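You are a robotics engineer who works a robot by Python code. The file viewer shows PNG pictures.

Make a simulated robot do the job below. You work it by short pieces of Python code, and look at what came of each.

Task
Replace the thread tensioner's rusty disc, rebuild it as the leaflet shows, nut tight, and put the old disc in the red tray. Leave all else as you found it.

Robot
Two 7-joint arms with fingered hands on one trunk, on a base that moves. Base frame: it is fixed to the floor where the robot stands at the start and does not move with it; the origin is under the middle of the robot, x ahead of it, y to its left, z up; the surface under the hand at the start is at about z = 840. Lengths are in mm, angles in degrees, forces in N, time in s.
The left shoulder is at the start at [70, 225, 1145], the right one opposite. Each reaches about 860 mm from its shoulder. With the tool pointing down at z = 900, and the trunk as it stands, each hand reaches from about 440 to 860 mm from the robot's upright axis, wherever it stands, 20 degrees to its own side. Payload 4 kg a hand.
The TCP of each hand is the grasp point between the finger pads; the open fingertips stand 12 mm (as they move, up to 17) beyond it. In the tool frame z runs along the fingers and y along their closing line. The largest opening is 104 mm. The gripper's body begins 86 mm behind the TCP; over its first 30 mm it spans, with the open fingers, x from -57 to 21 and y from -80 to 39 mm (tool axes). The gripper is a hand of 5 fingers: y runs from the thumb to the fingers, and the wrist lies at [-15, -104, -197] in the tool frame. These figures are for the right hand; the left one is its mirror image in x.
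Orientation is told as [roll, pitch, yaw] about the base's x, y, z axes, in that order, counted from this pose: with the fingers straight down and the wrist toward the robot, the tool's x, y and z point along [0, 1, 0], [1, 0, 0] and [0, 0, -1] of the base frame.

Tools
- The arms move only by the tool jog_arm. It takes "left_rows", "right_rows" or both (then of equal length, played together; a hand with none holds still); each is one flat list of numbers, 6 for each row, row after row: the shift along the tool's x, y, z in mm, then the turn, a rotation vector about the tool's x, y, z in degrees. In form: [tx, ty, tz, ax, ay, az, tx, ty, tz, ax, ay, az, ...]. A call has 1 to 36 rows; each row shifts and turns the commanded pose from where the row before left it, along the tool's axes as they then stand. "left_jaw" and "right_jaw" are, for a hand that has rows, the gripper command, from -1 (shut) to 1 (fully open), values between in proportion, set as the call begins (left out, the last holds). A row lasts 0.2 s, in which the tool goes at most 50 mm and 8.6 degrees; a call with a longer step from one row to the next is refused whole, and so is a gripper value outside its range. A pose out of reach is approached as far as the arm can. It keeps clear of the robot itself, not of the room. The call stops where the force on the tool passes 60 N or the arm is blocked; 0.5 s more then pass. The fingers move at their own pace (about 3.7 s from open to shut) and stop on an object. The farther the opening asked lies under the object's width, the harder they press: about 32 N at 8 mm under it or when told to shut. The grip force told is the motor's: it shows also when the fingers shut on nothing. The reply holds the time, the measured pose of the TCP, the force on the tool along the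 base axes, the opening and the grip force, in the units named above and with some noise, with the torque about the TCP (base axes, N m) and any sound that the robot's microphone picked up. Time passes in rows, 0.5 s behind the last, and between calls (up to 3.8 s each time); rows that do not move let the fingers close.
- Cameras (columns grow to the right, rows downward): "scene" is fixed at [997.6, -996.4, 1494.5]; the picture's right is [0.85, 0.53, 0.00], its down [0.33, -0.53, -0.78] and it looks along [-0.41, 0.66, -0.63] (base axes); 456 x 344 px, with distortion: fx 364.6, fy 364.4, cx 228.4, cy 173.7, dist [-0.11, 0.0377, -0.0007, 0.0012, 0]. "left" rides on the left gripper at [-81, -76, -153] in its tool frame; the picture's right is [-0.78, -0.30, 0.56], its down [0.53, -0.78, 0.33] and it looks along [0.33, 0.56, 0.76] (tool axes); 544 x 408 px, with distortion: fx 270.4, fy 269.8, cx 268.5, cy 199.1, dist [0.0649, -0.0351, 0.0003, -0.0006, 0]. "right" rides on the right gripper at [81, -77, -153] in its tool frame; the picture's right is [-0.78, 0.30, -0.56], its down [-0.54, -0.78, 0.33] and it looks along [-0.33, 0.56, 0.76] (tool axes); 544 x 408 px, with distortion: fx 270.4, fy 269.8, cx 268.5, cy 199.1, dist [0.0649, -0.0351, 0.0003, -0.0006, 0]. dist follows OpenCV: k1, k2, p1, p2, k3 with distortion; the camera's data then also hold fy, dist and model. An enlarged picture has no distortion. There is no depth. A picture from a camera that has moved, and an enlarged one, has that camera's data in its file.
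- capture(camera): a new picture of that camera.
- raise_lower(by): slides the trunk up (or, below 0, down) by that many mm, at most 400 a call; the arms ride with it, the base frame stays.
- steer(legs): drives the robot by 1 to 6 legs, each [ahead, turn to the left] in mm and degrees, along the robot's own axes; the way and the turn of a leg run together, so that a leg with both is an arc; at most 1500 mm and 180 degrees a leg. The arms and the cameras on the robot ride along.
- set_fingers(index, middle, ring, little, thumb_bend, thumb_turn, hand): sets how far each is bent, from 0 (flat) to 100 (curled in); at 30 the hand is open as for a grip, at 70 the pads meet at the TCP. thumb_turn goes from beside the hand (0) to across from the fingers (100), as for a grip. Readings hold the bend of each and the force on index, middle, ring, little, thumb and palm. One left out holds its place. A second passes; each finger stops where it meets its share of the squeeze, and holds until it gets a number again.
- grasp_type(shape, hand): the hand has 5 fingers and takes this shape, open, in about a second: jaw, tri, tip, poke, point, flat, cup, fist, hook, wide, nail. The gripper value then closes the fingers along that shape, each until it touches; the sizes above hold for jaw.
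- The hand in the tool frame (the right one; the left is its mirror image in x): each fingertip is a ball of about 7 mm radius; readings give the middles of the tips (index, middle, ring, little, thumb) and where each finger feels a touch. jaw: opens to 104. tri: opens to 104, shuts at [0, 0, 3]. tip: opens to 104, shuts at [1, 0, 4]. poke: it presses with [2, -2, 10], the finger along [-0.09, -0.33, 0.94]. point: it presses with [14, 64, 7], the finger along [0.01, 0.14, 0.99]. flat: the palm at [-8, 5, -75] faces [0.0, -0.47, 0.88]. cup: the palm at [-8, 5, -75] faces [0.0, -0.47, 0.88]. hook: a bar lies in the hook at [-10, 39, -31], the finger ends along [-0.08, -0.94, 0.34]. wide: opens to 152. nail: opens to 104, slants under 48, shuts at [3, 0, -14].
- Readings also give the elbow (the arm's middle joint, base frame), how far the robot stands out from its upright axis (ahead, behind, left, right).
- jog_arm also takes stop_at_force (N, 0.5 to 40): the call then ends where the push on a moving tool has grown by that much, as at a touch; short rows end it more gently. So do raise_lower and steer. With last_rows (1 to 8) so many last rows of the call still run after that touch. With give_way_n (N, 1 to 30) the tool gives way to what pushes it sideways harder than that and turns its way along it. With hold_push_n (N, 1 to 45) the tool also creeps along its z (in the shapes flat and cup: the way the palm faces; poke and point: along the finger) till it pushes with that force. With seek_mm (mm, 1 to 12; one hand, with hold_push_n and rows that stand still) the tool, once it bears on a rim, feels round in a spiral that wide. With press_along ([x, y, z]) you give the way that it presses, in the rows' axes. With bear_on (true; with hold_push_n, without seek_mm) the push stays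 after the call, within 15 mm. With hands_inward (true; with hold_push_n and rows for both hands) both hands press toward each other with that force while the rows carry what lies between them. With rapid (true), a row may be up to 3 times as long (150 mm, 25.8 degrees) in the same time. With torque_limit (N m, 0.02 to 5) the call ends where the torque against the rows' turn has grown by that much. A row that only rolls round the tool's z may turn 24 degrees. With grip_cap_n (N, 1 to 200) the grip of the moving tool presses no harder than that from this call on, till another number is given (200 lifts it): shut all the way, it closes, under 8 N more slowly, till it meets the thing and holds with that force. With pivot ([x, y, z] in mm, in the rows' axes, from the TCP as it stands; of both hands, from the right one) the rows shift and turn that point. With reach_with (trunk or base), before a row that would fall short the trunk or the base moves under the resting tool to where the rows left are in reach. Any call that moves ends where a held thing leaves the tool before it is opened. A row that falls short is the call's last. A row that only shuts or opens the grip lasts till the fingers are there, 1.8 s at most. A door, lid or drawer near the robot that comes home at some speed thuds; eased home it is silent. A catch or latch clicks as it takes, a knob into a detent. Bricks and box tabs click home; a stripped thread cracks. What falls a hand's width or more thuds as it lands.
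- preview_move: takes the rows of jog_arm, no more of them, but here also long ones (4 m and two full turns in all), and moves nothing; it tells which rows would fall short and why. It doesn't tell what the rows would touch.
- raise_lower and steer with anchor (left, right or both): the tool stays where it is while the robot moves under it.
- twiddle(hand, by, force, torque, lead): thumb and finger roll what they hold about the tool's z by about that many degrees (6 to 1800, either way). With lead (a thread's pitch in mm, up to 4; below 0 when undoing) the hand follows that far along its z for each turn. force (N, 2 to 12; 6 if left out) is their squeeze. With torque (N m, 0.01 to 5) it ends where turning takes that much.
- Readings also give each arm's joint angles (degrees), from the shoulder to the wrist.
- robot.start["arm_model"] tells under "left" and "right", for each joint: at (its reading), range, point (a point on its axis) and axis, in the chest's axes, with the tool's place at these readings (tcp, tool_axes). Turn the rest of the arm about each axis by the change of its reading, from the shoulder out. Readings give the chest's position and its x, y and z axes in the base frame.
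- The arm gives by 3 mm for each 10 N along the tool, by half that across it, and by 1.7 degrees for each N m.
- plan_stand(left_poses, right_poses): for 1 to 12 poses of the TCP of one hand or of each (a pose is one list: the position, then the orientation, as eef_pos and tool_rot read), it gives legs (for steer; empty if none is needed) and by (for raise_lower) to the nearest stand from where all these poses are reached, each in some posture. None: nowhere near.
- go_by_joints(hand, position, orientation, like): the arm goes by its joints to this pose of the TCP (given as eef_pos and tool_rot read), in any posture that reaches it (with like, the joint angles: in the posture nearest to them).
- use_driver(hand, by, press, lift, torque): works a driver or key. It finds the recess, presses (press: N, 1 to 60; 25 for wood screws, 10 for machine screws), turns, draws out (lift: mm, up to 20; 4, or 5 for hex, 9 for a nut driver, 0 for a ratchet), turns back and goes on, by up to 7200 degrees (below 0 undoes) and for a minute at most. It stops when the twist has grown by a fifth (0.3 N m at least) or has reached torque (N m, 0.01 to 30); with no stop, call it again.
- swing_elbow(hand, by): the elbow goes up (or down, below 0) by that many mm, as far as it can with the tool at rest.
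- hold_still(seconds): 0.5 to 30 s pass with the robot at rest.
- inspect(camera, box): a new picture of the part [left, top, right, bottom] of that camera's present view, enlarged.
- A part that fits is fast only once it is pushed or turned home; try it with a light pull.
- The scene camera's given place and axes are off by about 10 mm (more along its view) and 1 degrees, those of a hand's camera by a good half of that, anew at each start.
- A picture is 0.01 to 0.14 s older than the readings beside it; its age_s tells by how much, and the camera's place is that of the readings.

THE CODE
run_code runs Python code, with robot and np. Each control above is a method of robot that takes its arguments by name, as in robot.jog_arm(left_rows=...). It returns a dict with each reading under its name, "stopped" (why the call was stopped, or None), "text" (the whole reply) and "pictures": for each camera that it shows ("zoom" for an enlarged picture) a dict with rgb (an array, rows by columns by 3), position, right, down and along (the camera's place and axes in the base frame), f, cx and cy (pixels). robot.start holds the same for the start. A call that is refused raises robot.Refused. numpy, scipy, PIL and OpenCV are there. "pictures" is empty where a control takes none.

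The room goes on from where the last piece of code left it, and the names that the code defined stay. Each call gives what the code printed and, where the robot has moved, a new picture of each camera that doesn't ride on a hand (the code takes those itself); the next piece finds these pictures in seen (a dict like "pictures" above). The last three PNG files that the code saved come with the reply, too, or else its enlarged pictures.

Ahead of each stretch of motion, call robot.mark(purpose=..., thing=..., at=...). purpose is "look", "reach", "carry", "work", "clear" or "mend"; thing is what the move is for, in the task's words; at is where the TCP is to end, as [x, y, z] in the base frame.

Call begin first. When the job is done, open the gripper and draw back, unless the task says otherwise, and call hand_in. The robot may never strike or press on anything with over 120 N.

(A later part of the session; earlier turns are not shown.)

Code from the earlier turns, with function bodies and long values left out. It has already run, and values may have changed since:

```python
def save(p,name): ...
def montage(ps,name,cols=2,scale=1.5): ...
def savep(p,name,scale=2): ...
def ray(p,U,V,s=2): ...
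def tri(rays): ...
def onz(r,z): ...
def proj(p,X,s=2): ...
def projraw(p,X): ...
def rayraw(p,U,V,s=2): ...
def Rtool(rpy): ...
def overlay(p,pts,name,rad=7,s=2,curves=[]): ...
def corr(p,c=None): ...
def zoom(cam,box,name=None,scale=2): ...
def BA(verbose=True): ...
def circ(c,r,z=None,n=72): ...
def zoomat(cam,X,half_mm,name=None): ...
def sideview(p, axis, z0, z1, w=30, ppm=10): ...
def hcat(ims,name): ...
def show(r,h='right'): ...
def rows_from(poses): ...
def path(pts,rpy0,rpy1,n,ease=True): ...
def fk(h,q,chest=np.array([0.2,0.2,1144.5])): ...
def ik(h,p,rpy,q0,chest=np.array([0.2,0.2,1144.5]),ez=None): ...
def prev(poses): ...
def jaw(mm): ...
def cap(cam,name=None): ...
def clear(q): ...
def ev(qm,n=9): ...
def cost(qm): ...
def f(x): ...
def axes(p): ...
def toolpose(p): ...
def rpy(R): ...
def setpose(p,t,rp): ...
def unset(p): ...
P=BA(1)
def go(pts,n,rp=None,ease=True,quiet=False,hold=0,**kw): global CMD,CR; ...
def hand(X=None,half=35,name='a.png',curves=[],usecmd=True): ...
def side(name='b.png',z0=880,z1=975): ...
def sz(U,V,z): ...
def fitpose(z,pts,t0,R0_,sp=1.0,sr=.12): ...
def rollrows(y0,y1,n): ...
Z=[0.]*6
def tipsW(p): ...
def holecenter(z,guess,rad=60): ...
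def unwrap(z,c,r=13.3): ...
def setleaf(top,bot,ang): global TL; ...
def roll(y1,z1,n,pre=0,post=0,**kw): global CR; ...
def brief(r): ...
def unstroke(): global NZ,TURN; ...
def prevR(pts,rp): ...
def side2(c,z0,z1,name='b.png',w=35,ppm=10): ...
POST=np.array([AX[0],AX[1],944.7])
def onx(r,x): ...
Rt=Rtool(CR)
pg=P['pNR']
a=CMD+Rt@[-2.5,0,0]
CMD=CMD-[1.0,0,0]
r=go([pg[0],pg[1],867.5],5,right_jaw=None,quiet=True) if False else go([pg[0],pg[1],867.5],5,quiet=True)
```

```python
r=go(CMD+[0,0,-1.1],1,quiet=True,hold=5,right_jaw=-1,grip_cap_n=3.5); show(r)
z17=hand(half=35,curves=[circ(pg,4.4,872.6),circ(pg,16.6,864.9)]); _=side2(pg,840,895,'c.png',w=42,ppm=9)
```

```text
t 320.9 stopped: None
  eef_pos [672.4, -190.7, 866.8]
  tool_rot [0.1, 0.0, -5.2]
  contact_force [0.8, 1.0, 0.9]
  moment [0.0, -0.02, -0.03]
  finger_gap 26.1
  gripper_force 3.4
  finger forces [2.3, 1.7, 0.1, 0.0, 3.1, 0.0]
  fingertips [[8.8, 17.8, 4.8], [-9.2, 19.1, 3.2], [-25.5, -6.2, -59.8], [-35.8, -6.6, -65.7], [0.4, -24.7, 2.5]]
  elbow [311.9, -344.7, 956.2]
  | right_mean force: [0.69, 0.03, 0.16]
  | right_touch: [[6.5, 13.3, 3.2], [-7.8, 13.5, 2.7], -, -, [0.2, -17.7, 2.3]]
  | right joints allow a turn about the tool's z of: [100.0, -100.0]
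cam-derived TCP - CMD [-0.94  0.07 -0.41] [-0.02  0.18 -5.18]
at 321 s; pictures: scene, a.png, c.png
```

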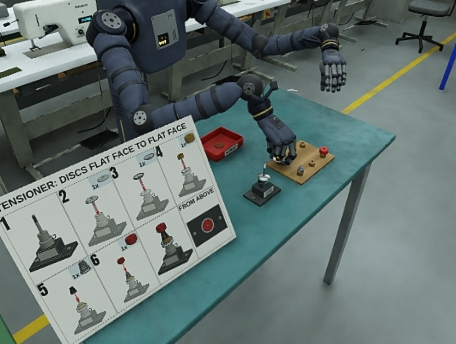

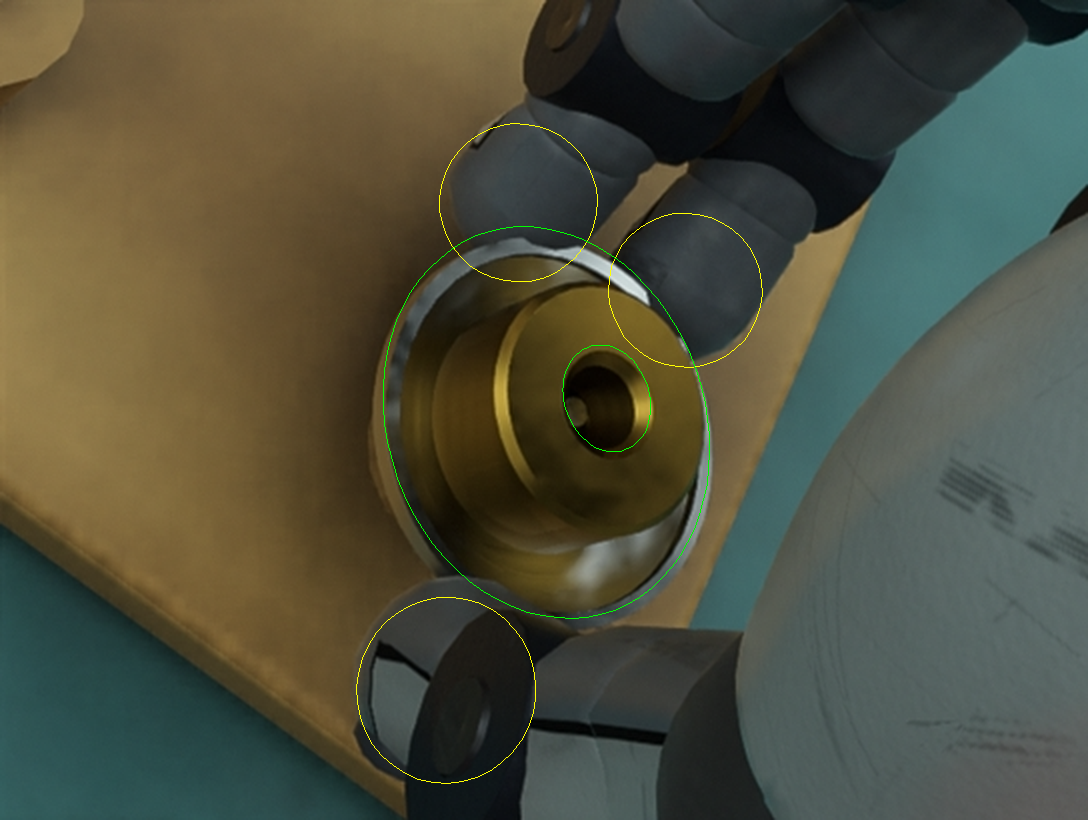

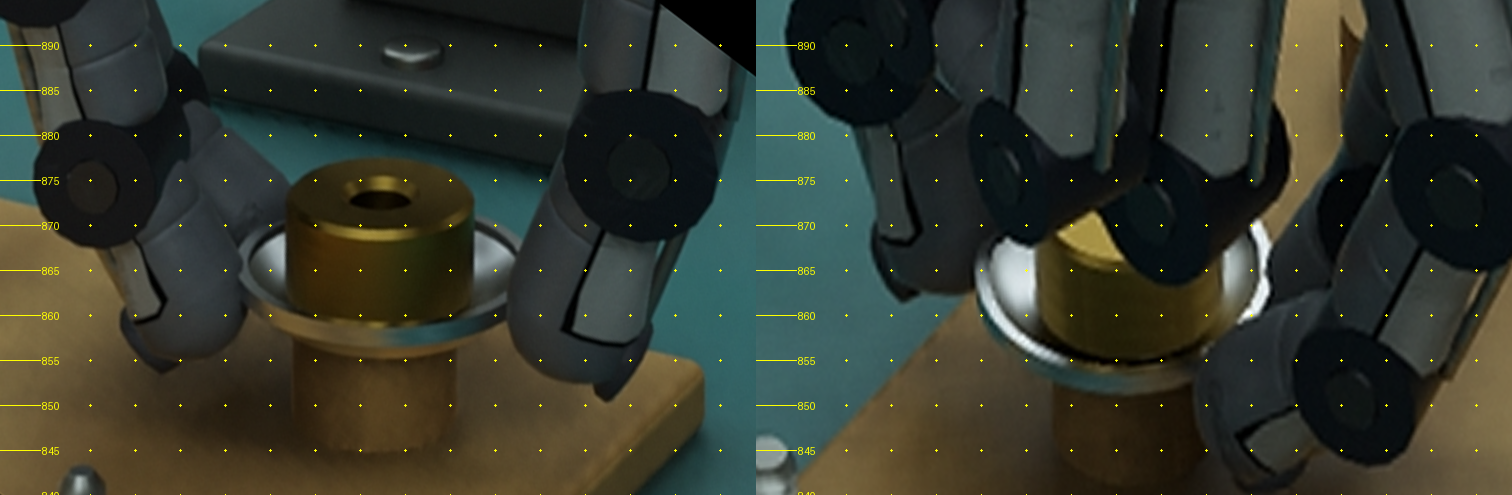

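```python
robot.mark(purpose='carry',thing='upper disc with spacer',at=[689,-329,910])
T=POST+[1.3,0,12.3]
r=go([CMD+[0.5,0,25],CMD+[0.5,0,60],[682,-275,975],T+[0,3,18],T],22)
z18=hand(X=POST+[0,0,5],half=35,curves=[circ(POST,4.4,963.2),circ(POST,16.6,955.5),circ(POST,16.6,900.3),circ(POST,13.7,885.5),circ(P['scrR'],3.4)]); _=side('b.png',895,975)
```

```text
t 325.6 stopped: None
  eef_pos [689.9, -329.1, 956.9]
  tool_rot [0.1, 0.1, -5.2]
  contact_force [0.3, 0.3, -0.9]
  moment [0.01, 0.0, -0.02]
  finger_gap 25.8
  gripper_force 4.0
  finger forces [2.2, 1.5, 0.0, 0.0, 3.7, 0.1]
  fingertips [[9.4, 18.1, 4.7], [-9.2, 19.1, 3.2], [-24.2, -6.1, -61.8], [-37.3, -7.0, -66.6], [0.4, -24.7, 2.5]]
  elbow [318.5, -399.7, 1012.1]
  | right_touch: [[7.4, 13.7, 2.4], [-6.7, 13.7, 3.0], -, -, [-0.3, -17.2, 3.2]]
  | right joints allow a turn about the tool's z of: [100.0, -80.0]
cam-derived TCP - CMD [-1.18 -0.98  0.61] [-0.08  0.23 -5.22]
at 326 s; pictures: scene, a.png, b.png
```

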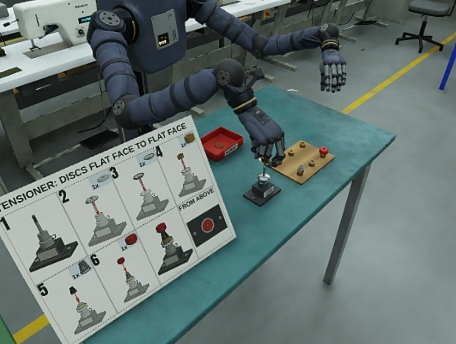

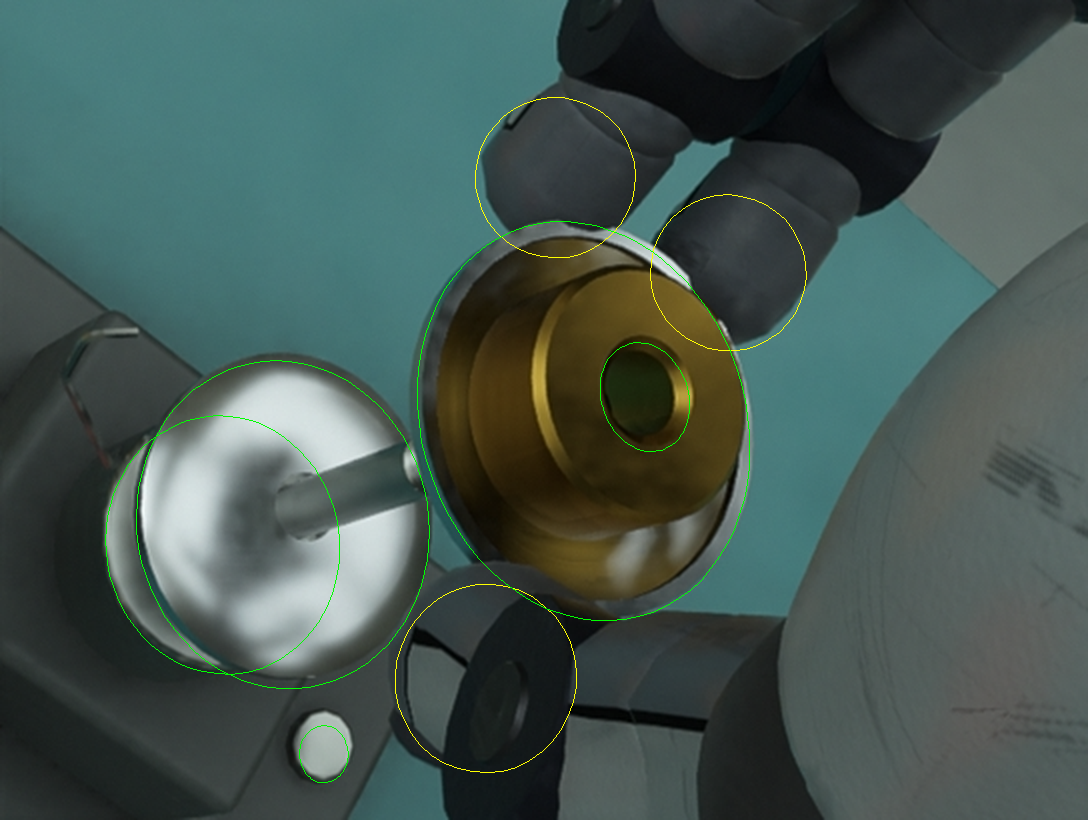

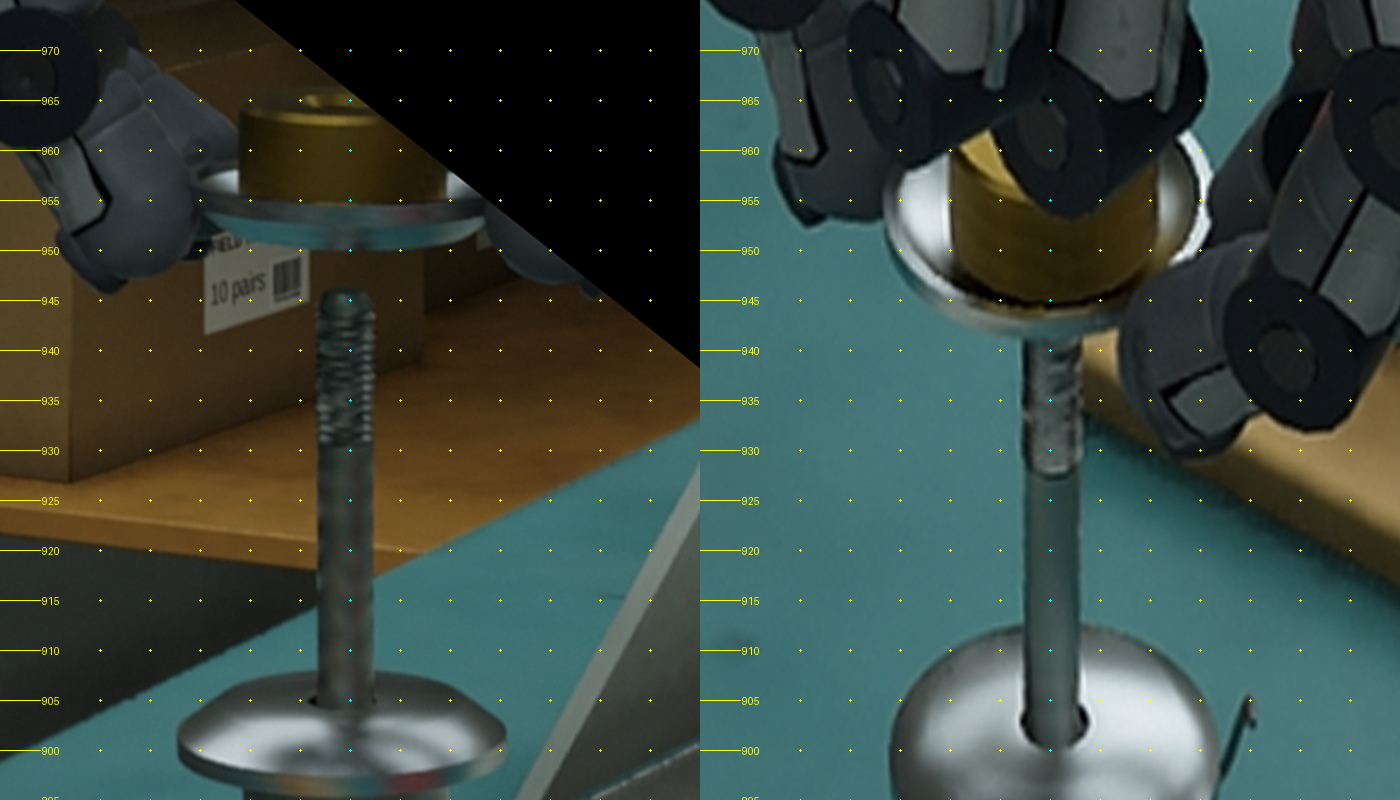

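```python
r=go([CMD+[0.1,0.3,-1],CMD+[0.1,0.3,-15]],10,ease=False,stop_at_force=1.5)
z18=hand(X=POST,half=35,curves=[circ(POST,1.9),circ(POST,16.6,940.5)]); _=side('b.png',895,975)
```

```text
t 327.9 stopped: None
  eef_pos [688.9, -328.0, 943.1]
  tool_rot [0.1, 0.0, -5.2]
  contact_force [0.2, -0.9, -0.8]
  moment [-0.03, 0.0, -0.01]
  finger_gap 25.8
  gripper_force 3.4
  finger forces [2.7, 1.5, 0.0, 0.0, 4.1, 0.0]
  fingertips [[9.4, 18.1, 4.7], [-9.2, 19.1, 3.2], [-24.2, -6.1, -61.8], [-37.3, -7.0, -66.6], [1.0, -24.2, 3.2]]
  elbow [313.6, -397.1, 1005.8]
  | right_touch: [[6.8, 14.2, 2.5], [-7.4, 12.7, 2.7], -, -, [1.4, -17.8, 3.4]]
  | right joints allow a turn about the tool's z of: [100.0, -70.0]
cam-derived TCP - CMD [-0.1  -0.22  1.01] [-0.12  0.04 -5.22]
at 328 s; pictures: scene, a.png, b.png
```

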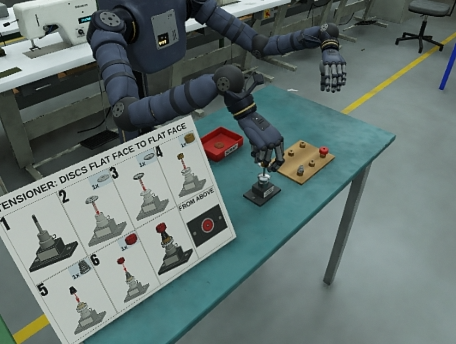

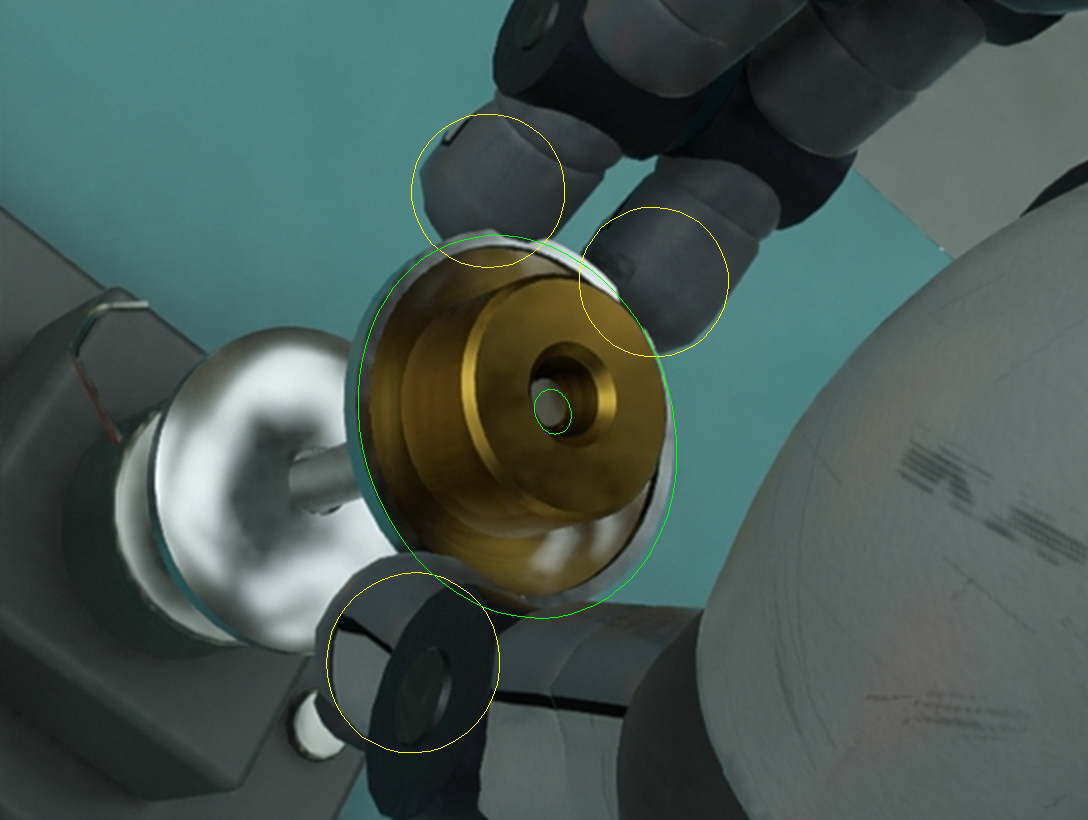

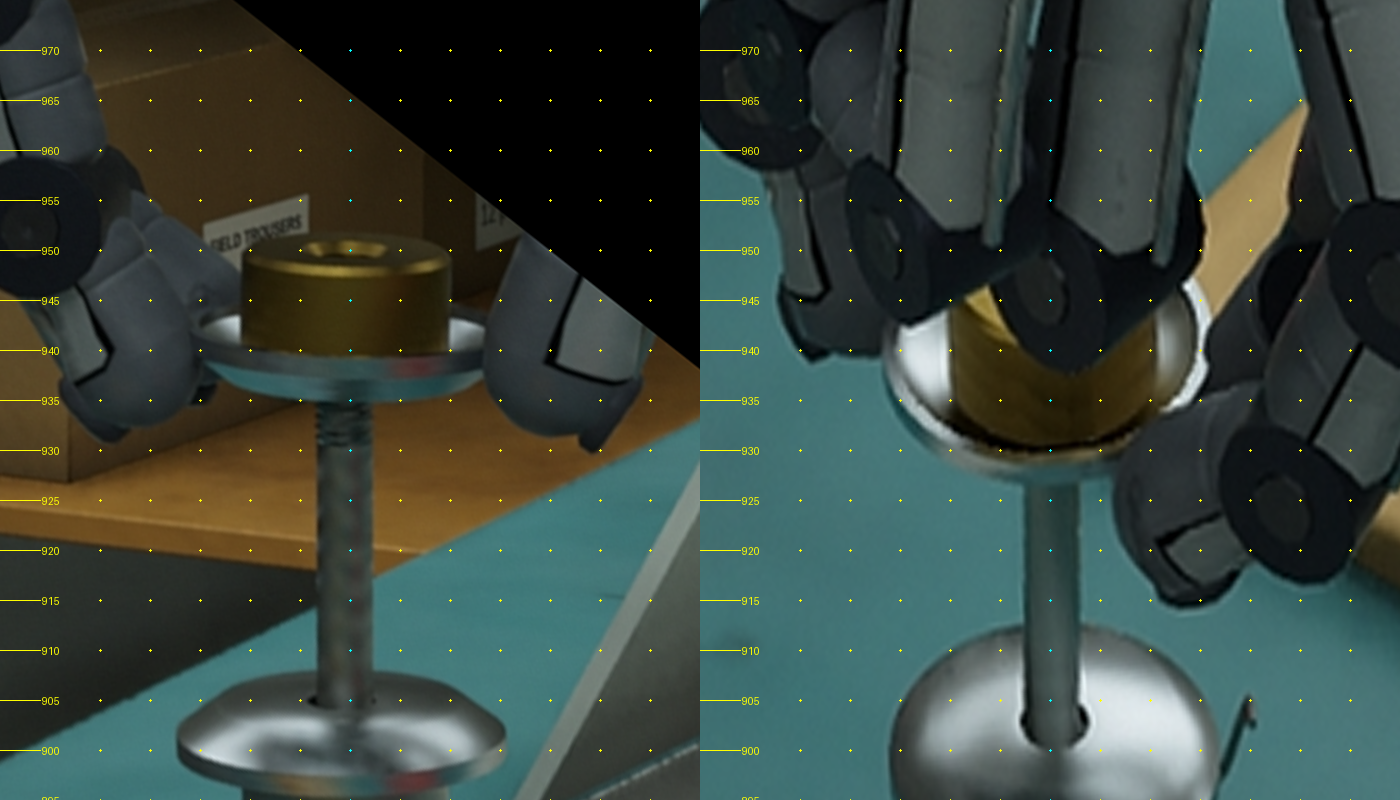

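```python
r=go(CMD+[0,0,-32.6],9,stop_at_force=2)
z18=hand(half=35,curves=[circ(POST,1.9),circ(POST,16.6,908.3)]); _=side('b.png',885,955)
```

```text
t 330.0 stopped: None
  eef_pos [689.6, -330.0, 910.6]
  tool_rot [0.1, 0.0, -5.2]
  contact_force [0.1, 0.5, 0.2]
  moment [0.03, 0.03, 0.06]
  finger_gap 24.9
  gripper_force 3.1
  finger forces [2.4, 1.5, 0.0, 0.0, 3.9, 0.0]
  fingertips [[9.4, 18.1, 4.7], [-9.2, 19.1, 3.2], [-24.2, -6.1, -61.8], [-37.3, -7.0, -66.6], [0.5, -23.4, 3.0]]
  elbow [306.8, -401.0, 988.4]
  | right_touch: [[5.7, 13.8, 2.8], [-6.4, 13.9, 3.6], -, -, [0.3, -18.0, 3.4]]
  | right joints allow a turn about the tool's z of: [100.0, -70.0]
cam-derived TCP - CMD [-1.54 -1.21  0.91] [-0.03  0.09 -5.24]
at 330 s; pictures: scene, a.png, b.png
```

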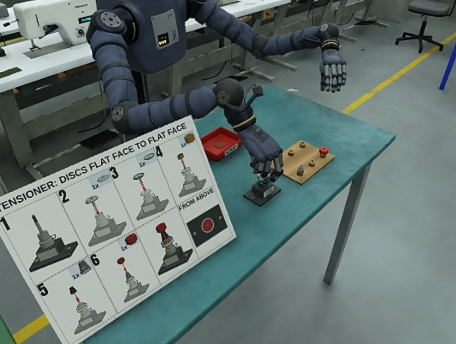

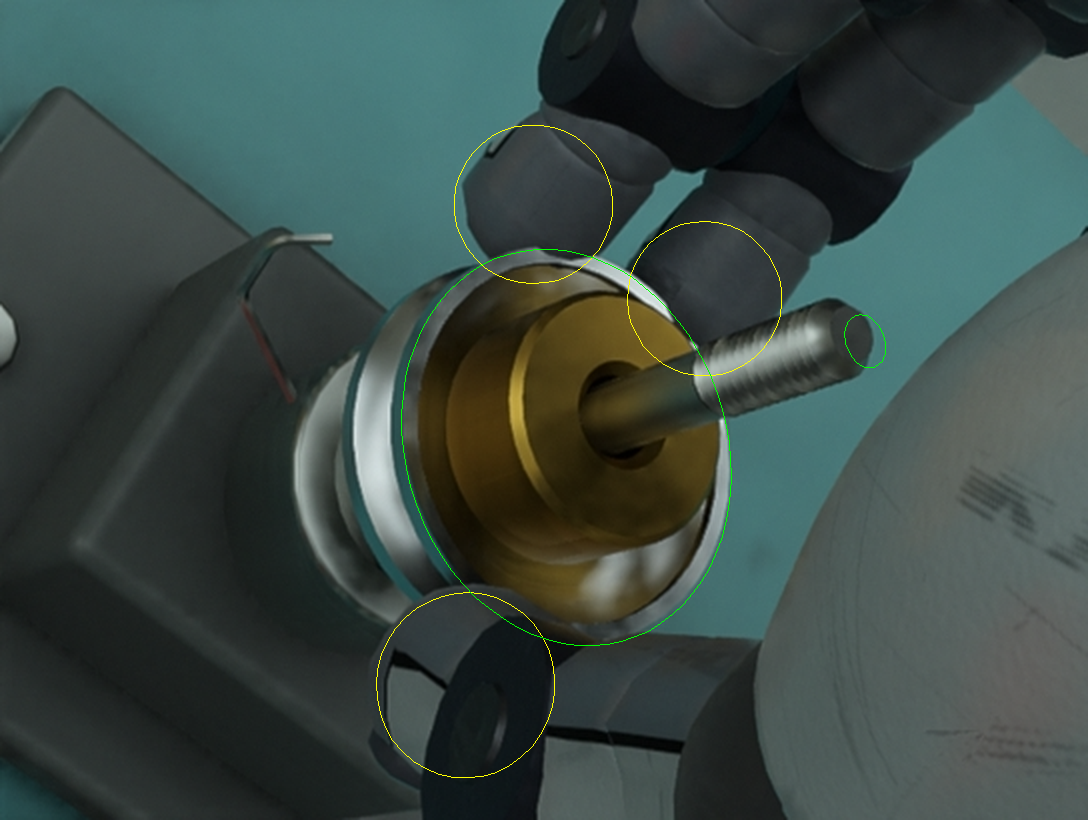

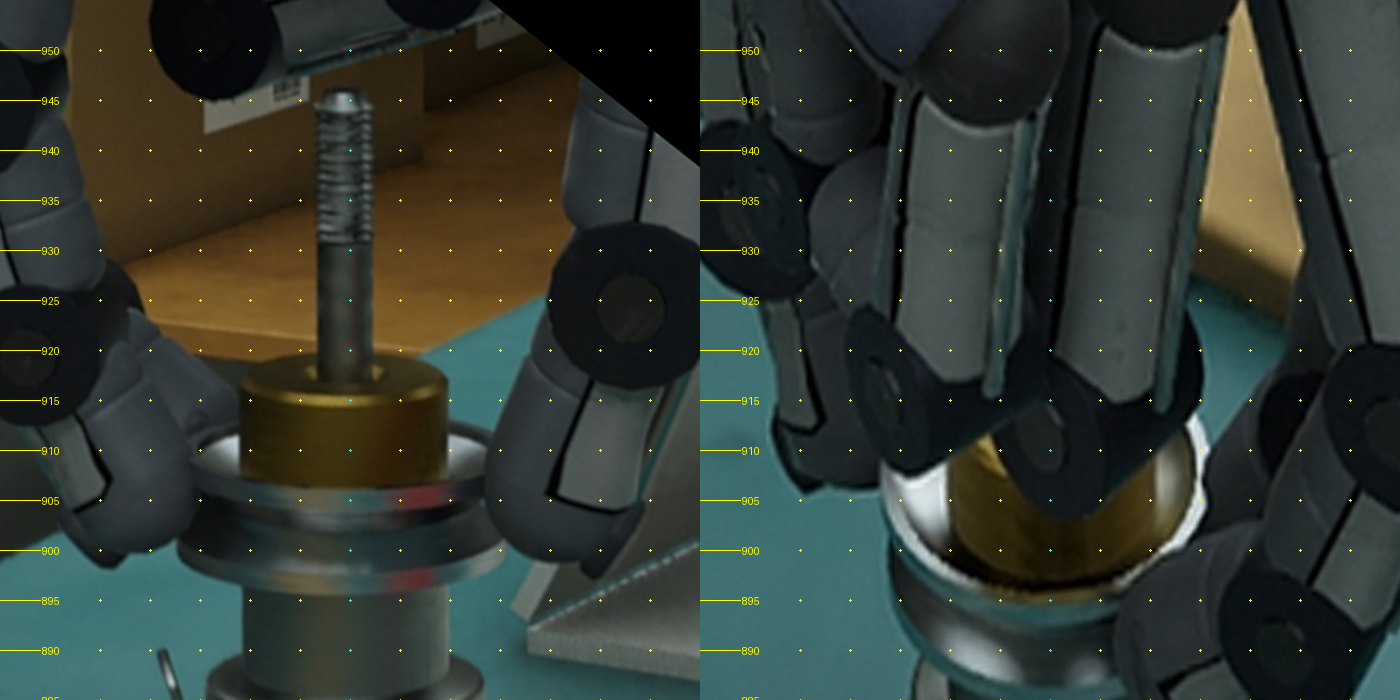

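```python
robot.mark(purpose='clear',thing='upper disc with spacer',at=[689,-329,965])
r=robot.jog_arm(right_rows=Z,right_jaw=jaw(43)); brief(r)
pg=P['pFR']
robot.mark(purpose='reach',thing='spring',at=[745,-208,874])
r=go([CMD+[0,0,55],CMD+[0,0,72],[730,-235,960],[pg[0],pg[1],925],[pg[0],pg[1],873.6]],16,quiet=True); brief(r)
z19=hand(half=30,curves=[circ(pg,5.8,878.5),circ(pg,9.2,859.6)]); _=side('b.png',885,955); _=side2(pg,840,900,'c.png')
```

```text
331.6 None [689.6, -329.8, 910.5] [0.1, 0.0, -5.2] F [0.8, -0.8, 0.5] [0.01, -0.22, -0.07] M [-0.01, -0.01, 0.04] gap 42.8 [0.0, 0.1, 0.0, 0.0, 0.0, 0.0] []
335.1 None [745.4, -209.0, 874.3] [0.1, 0.1, -5.2] F [0.7, 0.8, 0.1] None M [0.04, 0.03, 0.02] gap 42.8 [0.1, 0.0, 0.0, 0.0, 0.0, 0.2] []
cam-derived TCP - CMD [-1.45 -1.8   0.76] [-0.04  0.15 -5.26]
at 335 s; pictures: scene, a.png, b.png, c.png
```

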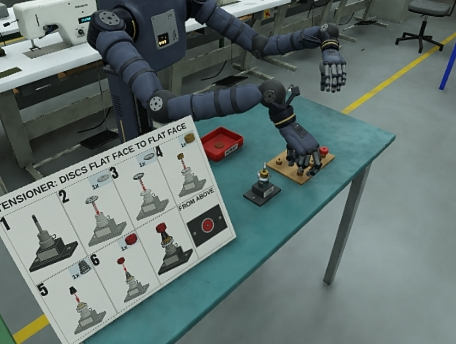

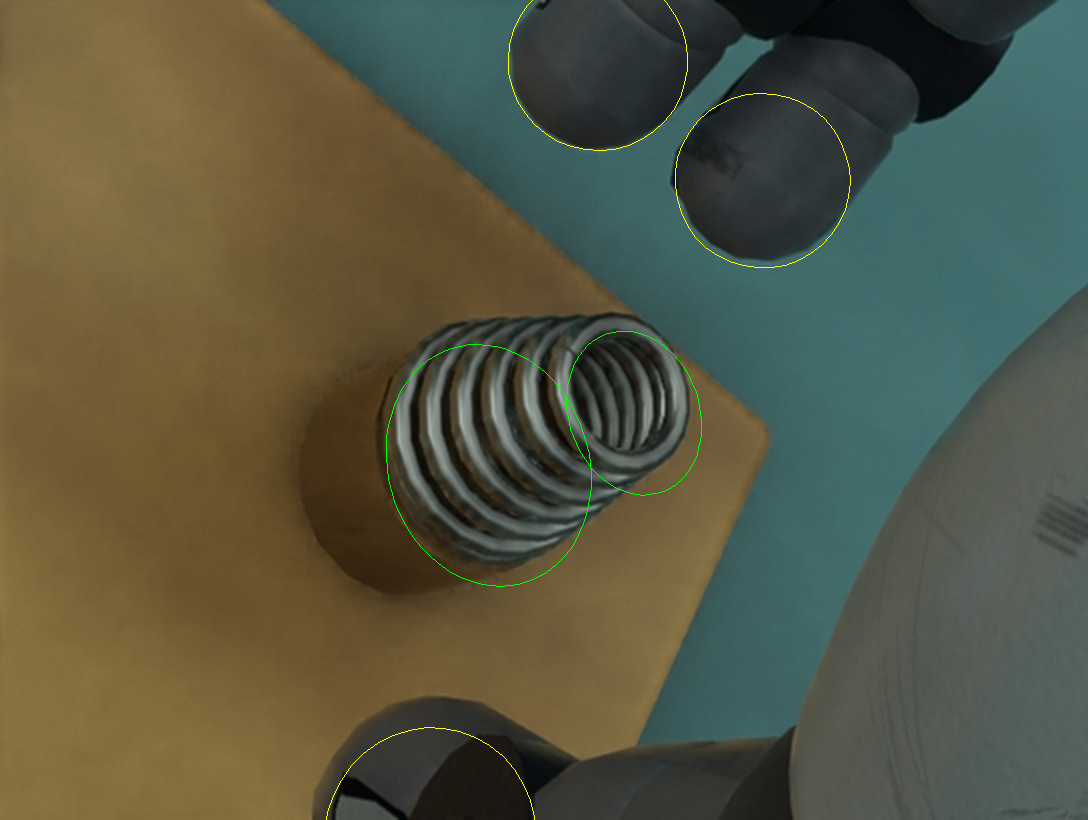

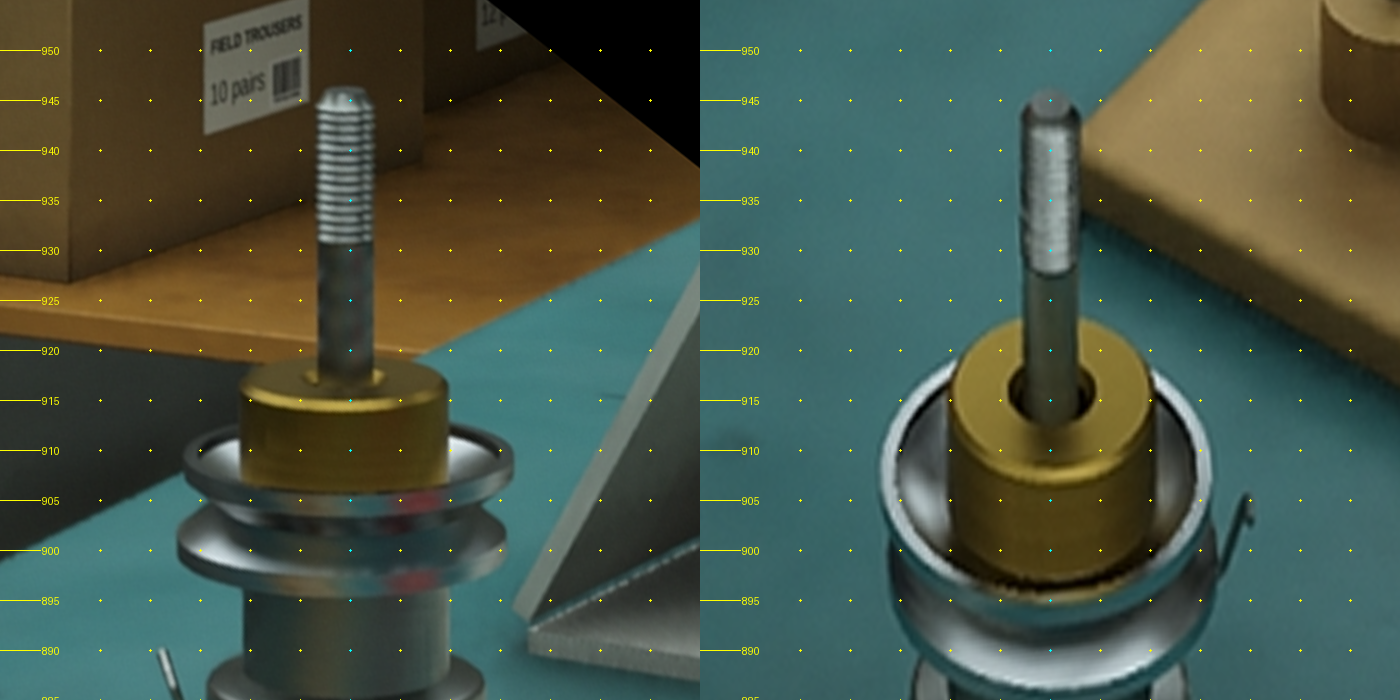

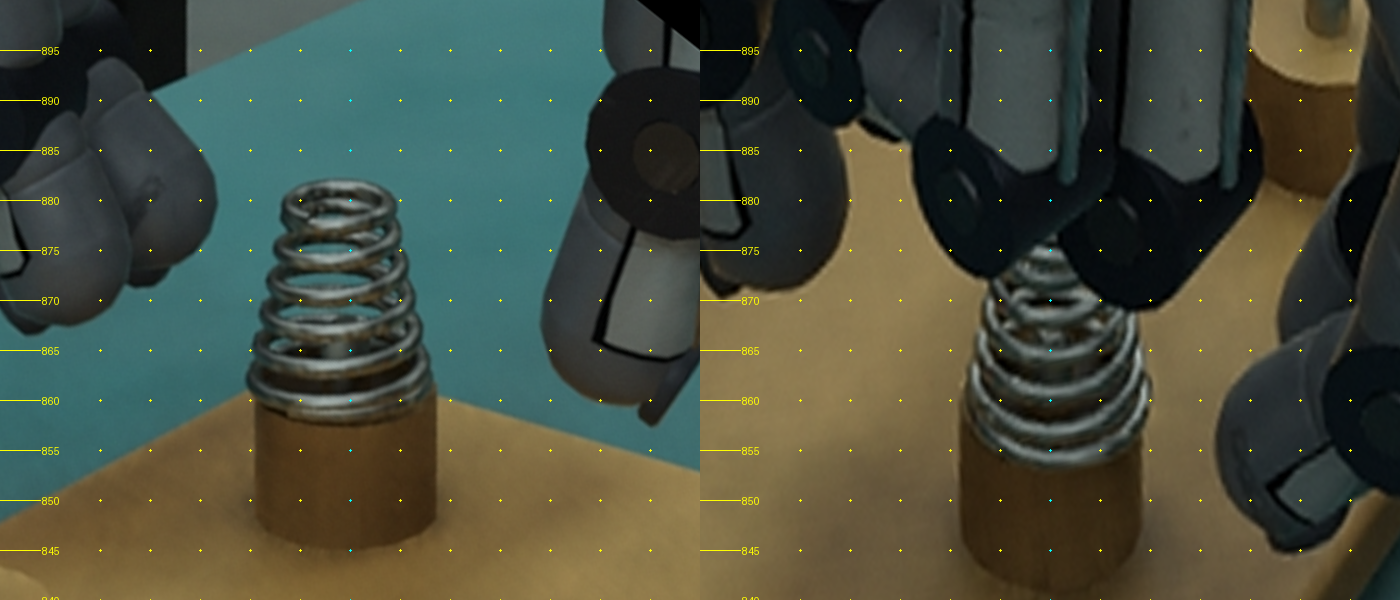

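```python
print(onz(ray(corr(z19),622,394),878.0)-CMD)
r=go(CMD+[0.6,0,-0.5],1,quiet=True,hold=8,right_jaw=-1,grip_cap_n=3); show(r)
z19=hand(half=30,curves=[circ(pg,5.8,878.5),circ(pg,9.2,859.6)]); _=side2(pg,840,900,'c.png')
```

```text
[1.02 1.12 4.4 ]
t 338.3 stopped: None
  eef_pos [745.6, -208.4, 874.1]
  tool_rot [0.1, 0.0, -5.2]
  contact_force [0.0, -0.2, 0.1]
  moment [-0.03, -0.01, -0.02]
  finger_gap 7.6
  gripper_force 3.3
  finger forces [1.6, 2.2, 0.1, 0.0, 3.0, 0.0]
  fingertips [[9.0, 6.3, 4.2], [-7.7, 10.1, 4.1], [-25.6, -7.8, -61.0], [-37.2, -7.6, -66.0], [0.8, -16.1, 2.9]]
  elbow [354.3, -305.6, 995.5]
  | right_mean force: [-0.11, -0.05, 0.24]
  | right_touch: [[3.9, 2.9, 4.3], [-6.6, 4.5, 6.8], -, -, [-1.0, -9.7, 4.2]]
  | right joints allow a turn about the tool's z of: [60.0, -60.0]
cam-derived TCP - CMD [-1.82 -1.04  1.31] [-0.07  0.07 -5.2 ]
at 338 s; pictures: scene, a.png, c.png
```

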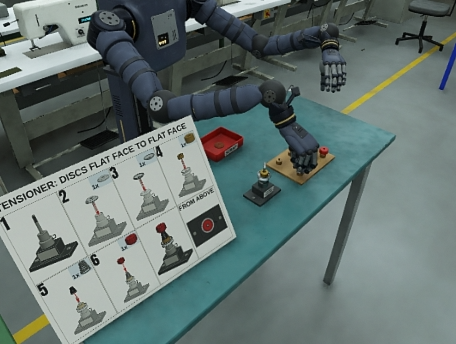

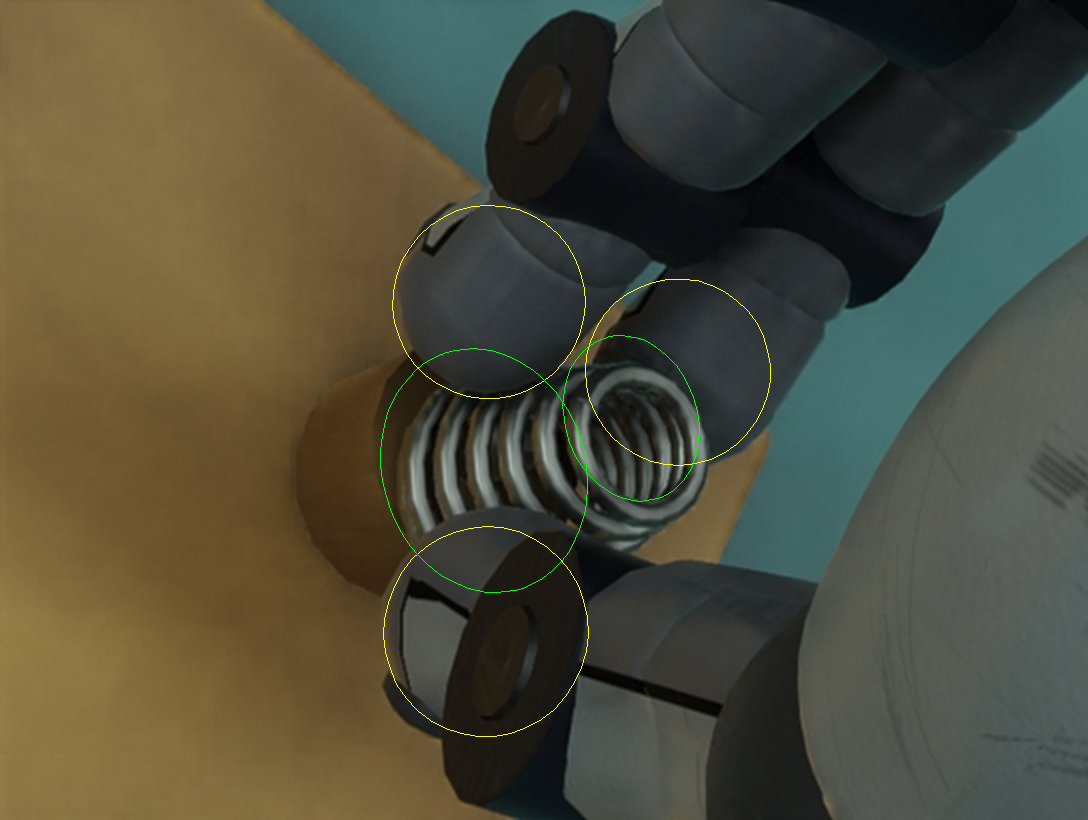

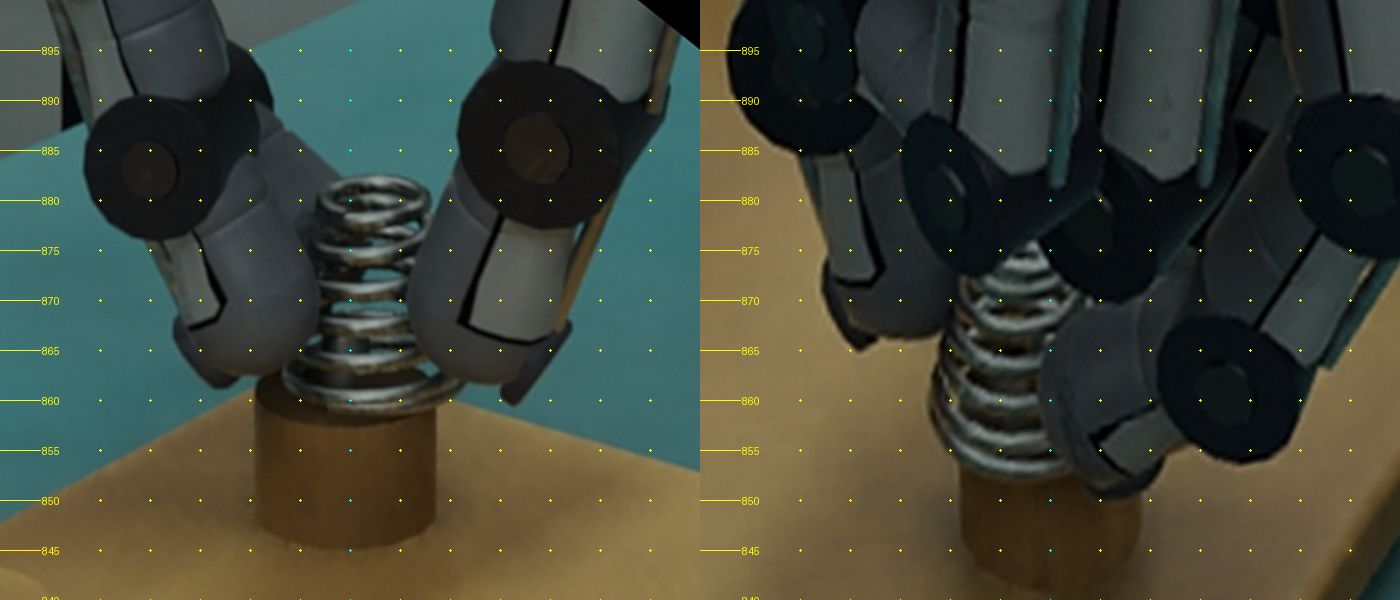

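```python
off=onz(ray(corr(z19),641,443),878.0)-CMD; print(off)
robot.mark(purpose='carry',thing='spring',at=[691,-328,930])
T=np.array([POST[0]-off[0],POST[1]-off[1],960.5])
r=go([CMD+[0,0,25],CMD+[0,0,65],[712,-285,978],T+[1,2,20],T],18)
z20=hand(X=POST+[0,0,5],half=35,curves=[circ(POST,5.8,965.4),circ(POST,9.4,947.7),circ(POST,1.9),circ(POST,4.4,916),circ(P['scrR'],3.4)]); _=side('b.png',905,980)
```

```text
[-1.78 -1.49  4.9 ]
t 342.4 stopped: None
  eef_pos [689.1, -326.3, 962.5]
  tool_rot [0.2, 0.0, -5.2]
  contact_force [0.1, 0.1, -0.2]
  moment [0.03, -0.01, -0.01]
  finger_gap 8.0
  gripper_force 2.9
  finger forces [1.5, 2.1, 0.0, 0.1, 2.9, 0.0]
  fingertips [[9.0, 6.3, 4.2], [-7.7, 10.1, 4.1], [-24.3, -5.5, -60.8], [-37.9, -6.9, -67.0], [1.2, -16.5, 2.5]]
  elbow [319.3, -398.3, 1011.8]
  | right_touch: [[4.9, 2.6, 5.3], [-4.9, 4.4, 6.3], -, -, [-0.8, -9.8, 4.9]]
  | right joints allow a turn about the tool's z of: [100.0, -80.0]
cam-derived TCP - CMD [-1.81  0.01 -0.13] [-0.01  0.26 -5.15]
at 342 s; pictures: scene, a.png, b.png
```

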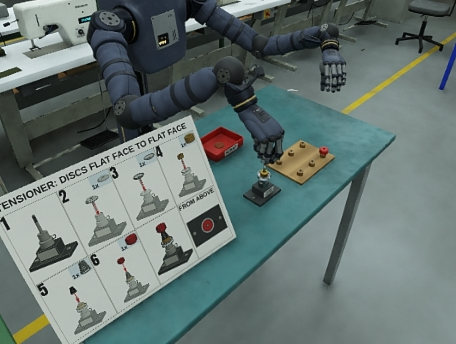

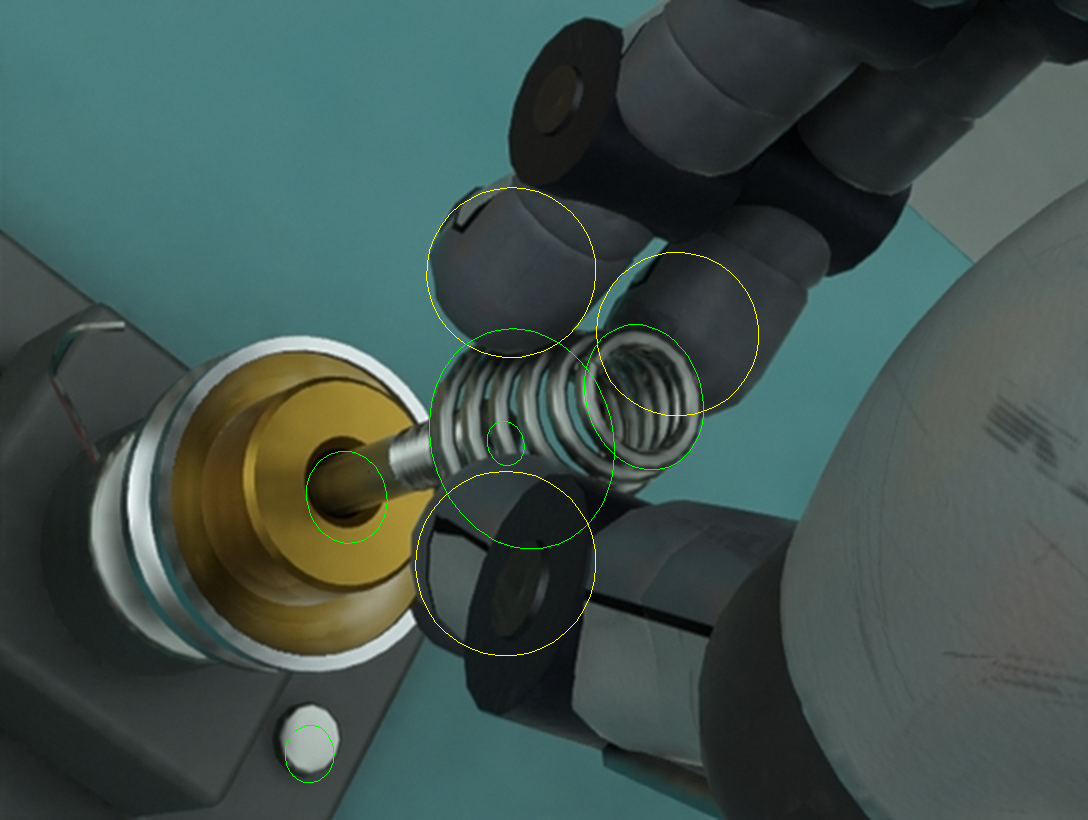

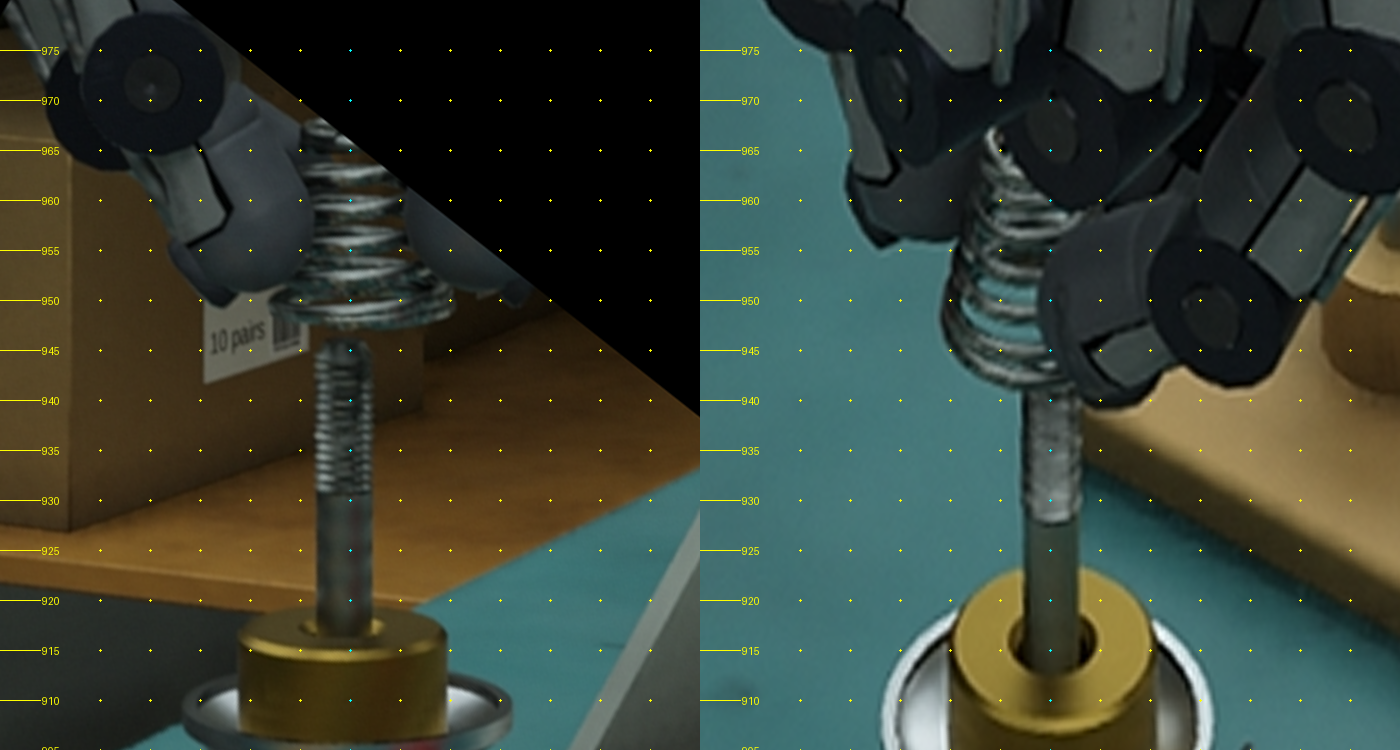

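```python
d=np.array([1.45,0.35,0])
r=go([CMD+d+[0,0,-2],CMD+d+[0,0,-6],CMD+d+[0,0,-31]],12,stop_at_force=1.5)
z20=hand(half=35,curves=[circ(POST,5.8,934.7),circ(POST,1.9)]); _=side('b.png',890,965)
```

```text
t 345.1 stopped: None
  eef_pos [691.7, -326.8, 931.9]
  tool_rot [0.1, 0.0, -5.2]
  contact_force [-0.3, 0.2, -0.3]
  moment [0.0, -0.01, -0.02]
  finger_gap 6.7
  gripper_force 2.3
  finger forces [1.5, 2.2, 0.0, 0.0, 2.9, 0.0]
  fingertips [[8.8, 6.8, 4.5], [-7.7, 10.1, 4.1], [-24.3, -5.5, -60.8], [-37.9, -6.9, -67.0], [1.2, -16.5, 2.5]]
  elbow [310.9, -396.3, 997.0]
  | right_touch: [[4.1, 2.7, 6.9], [-5.1, 5.2, 6.5], -, -, [0.4, -11.1, 3.6]]
  | right joints allow a turn about the tool's z of: [100.0, -70.0]
cam-derived TCP - CMD [-2.42 -0.99  0.92] [-0.06  0.19 -5.17]
at 345 s; pictures: scene, a.png, b.png
```

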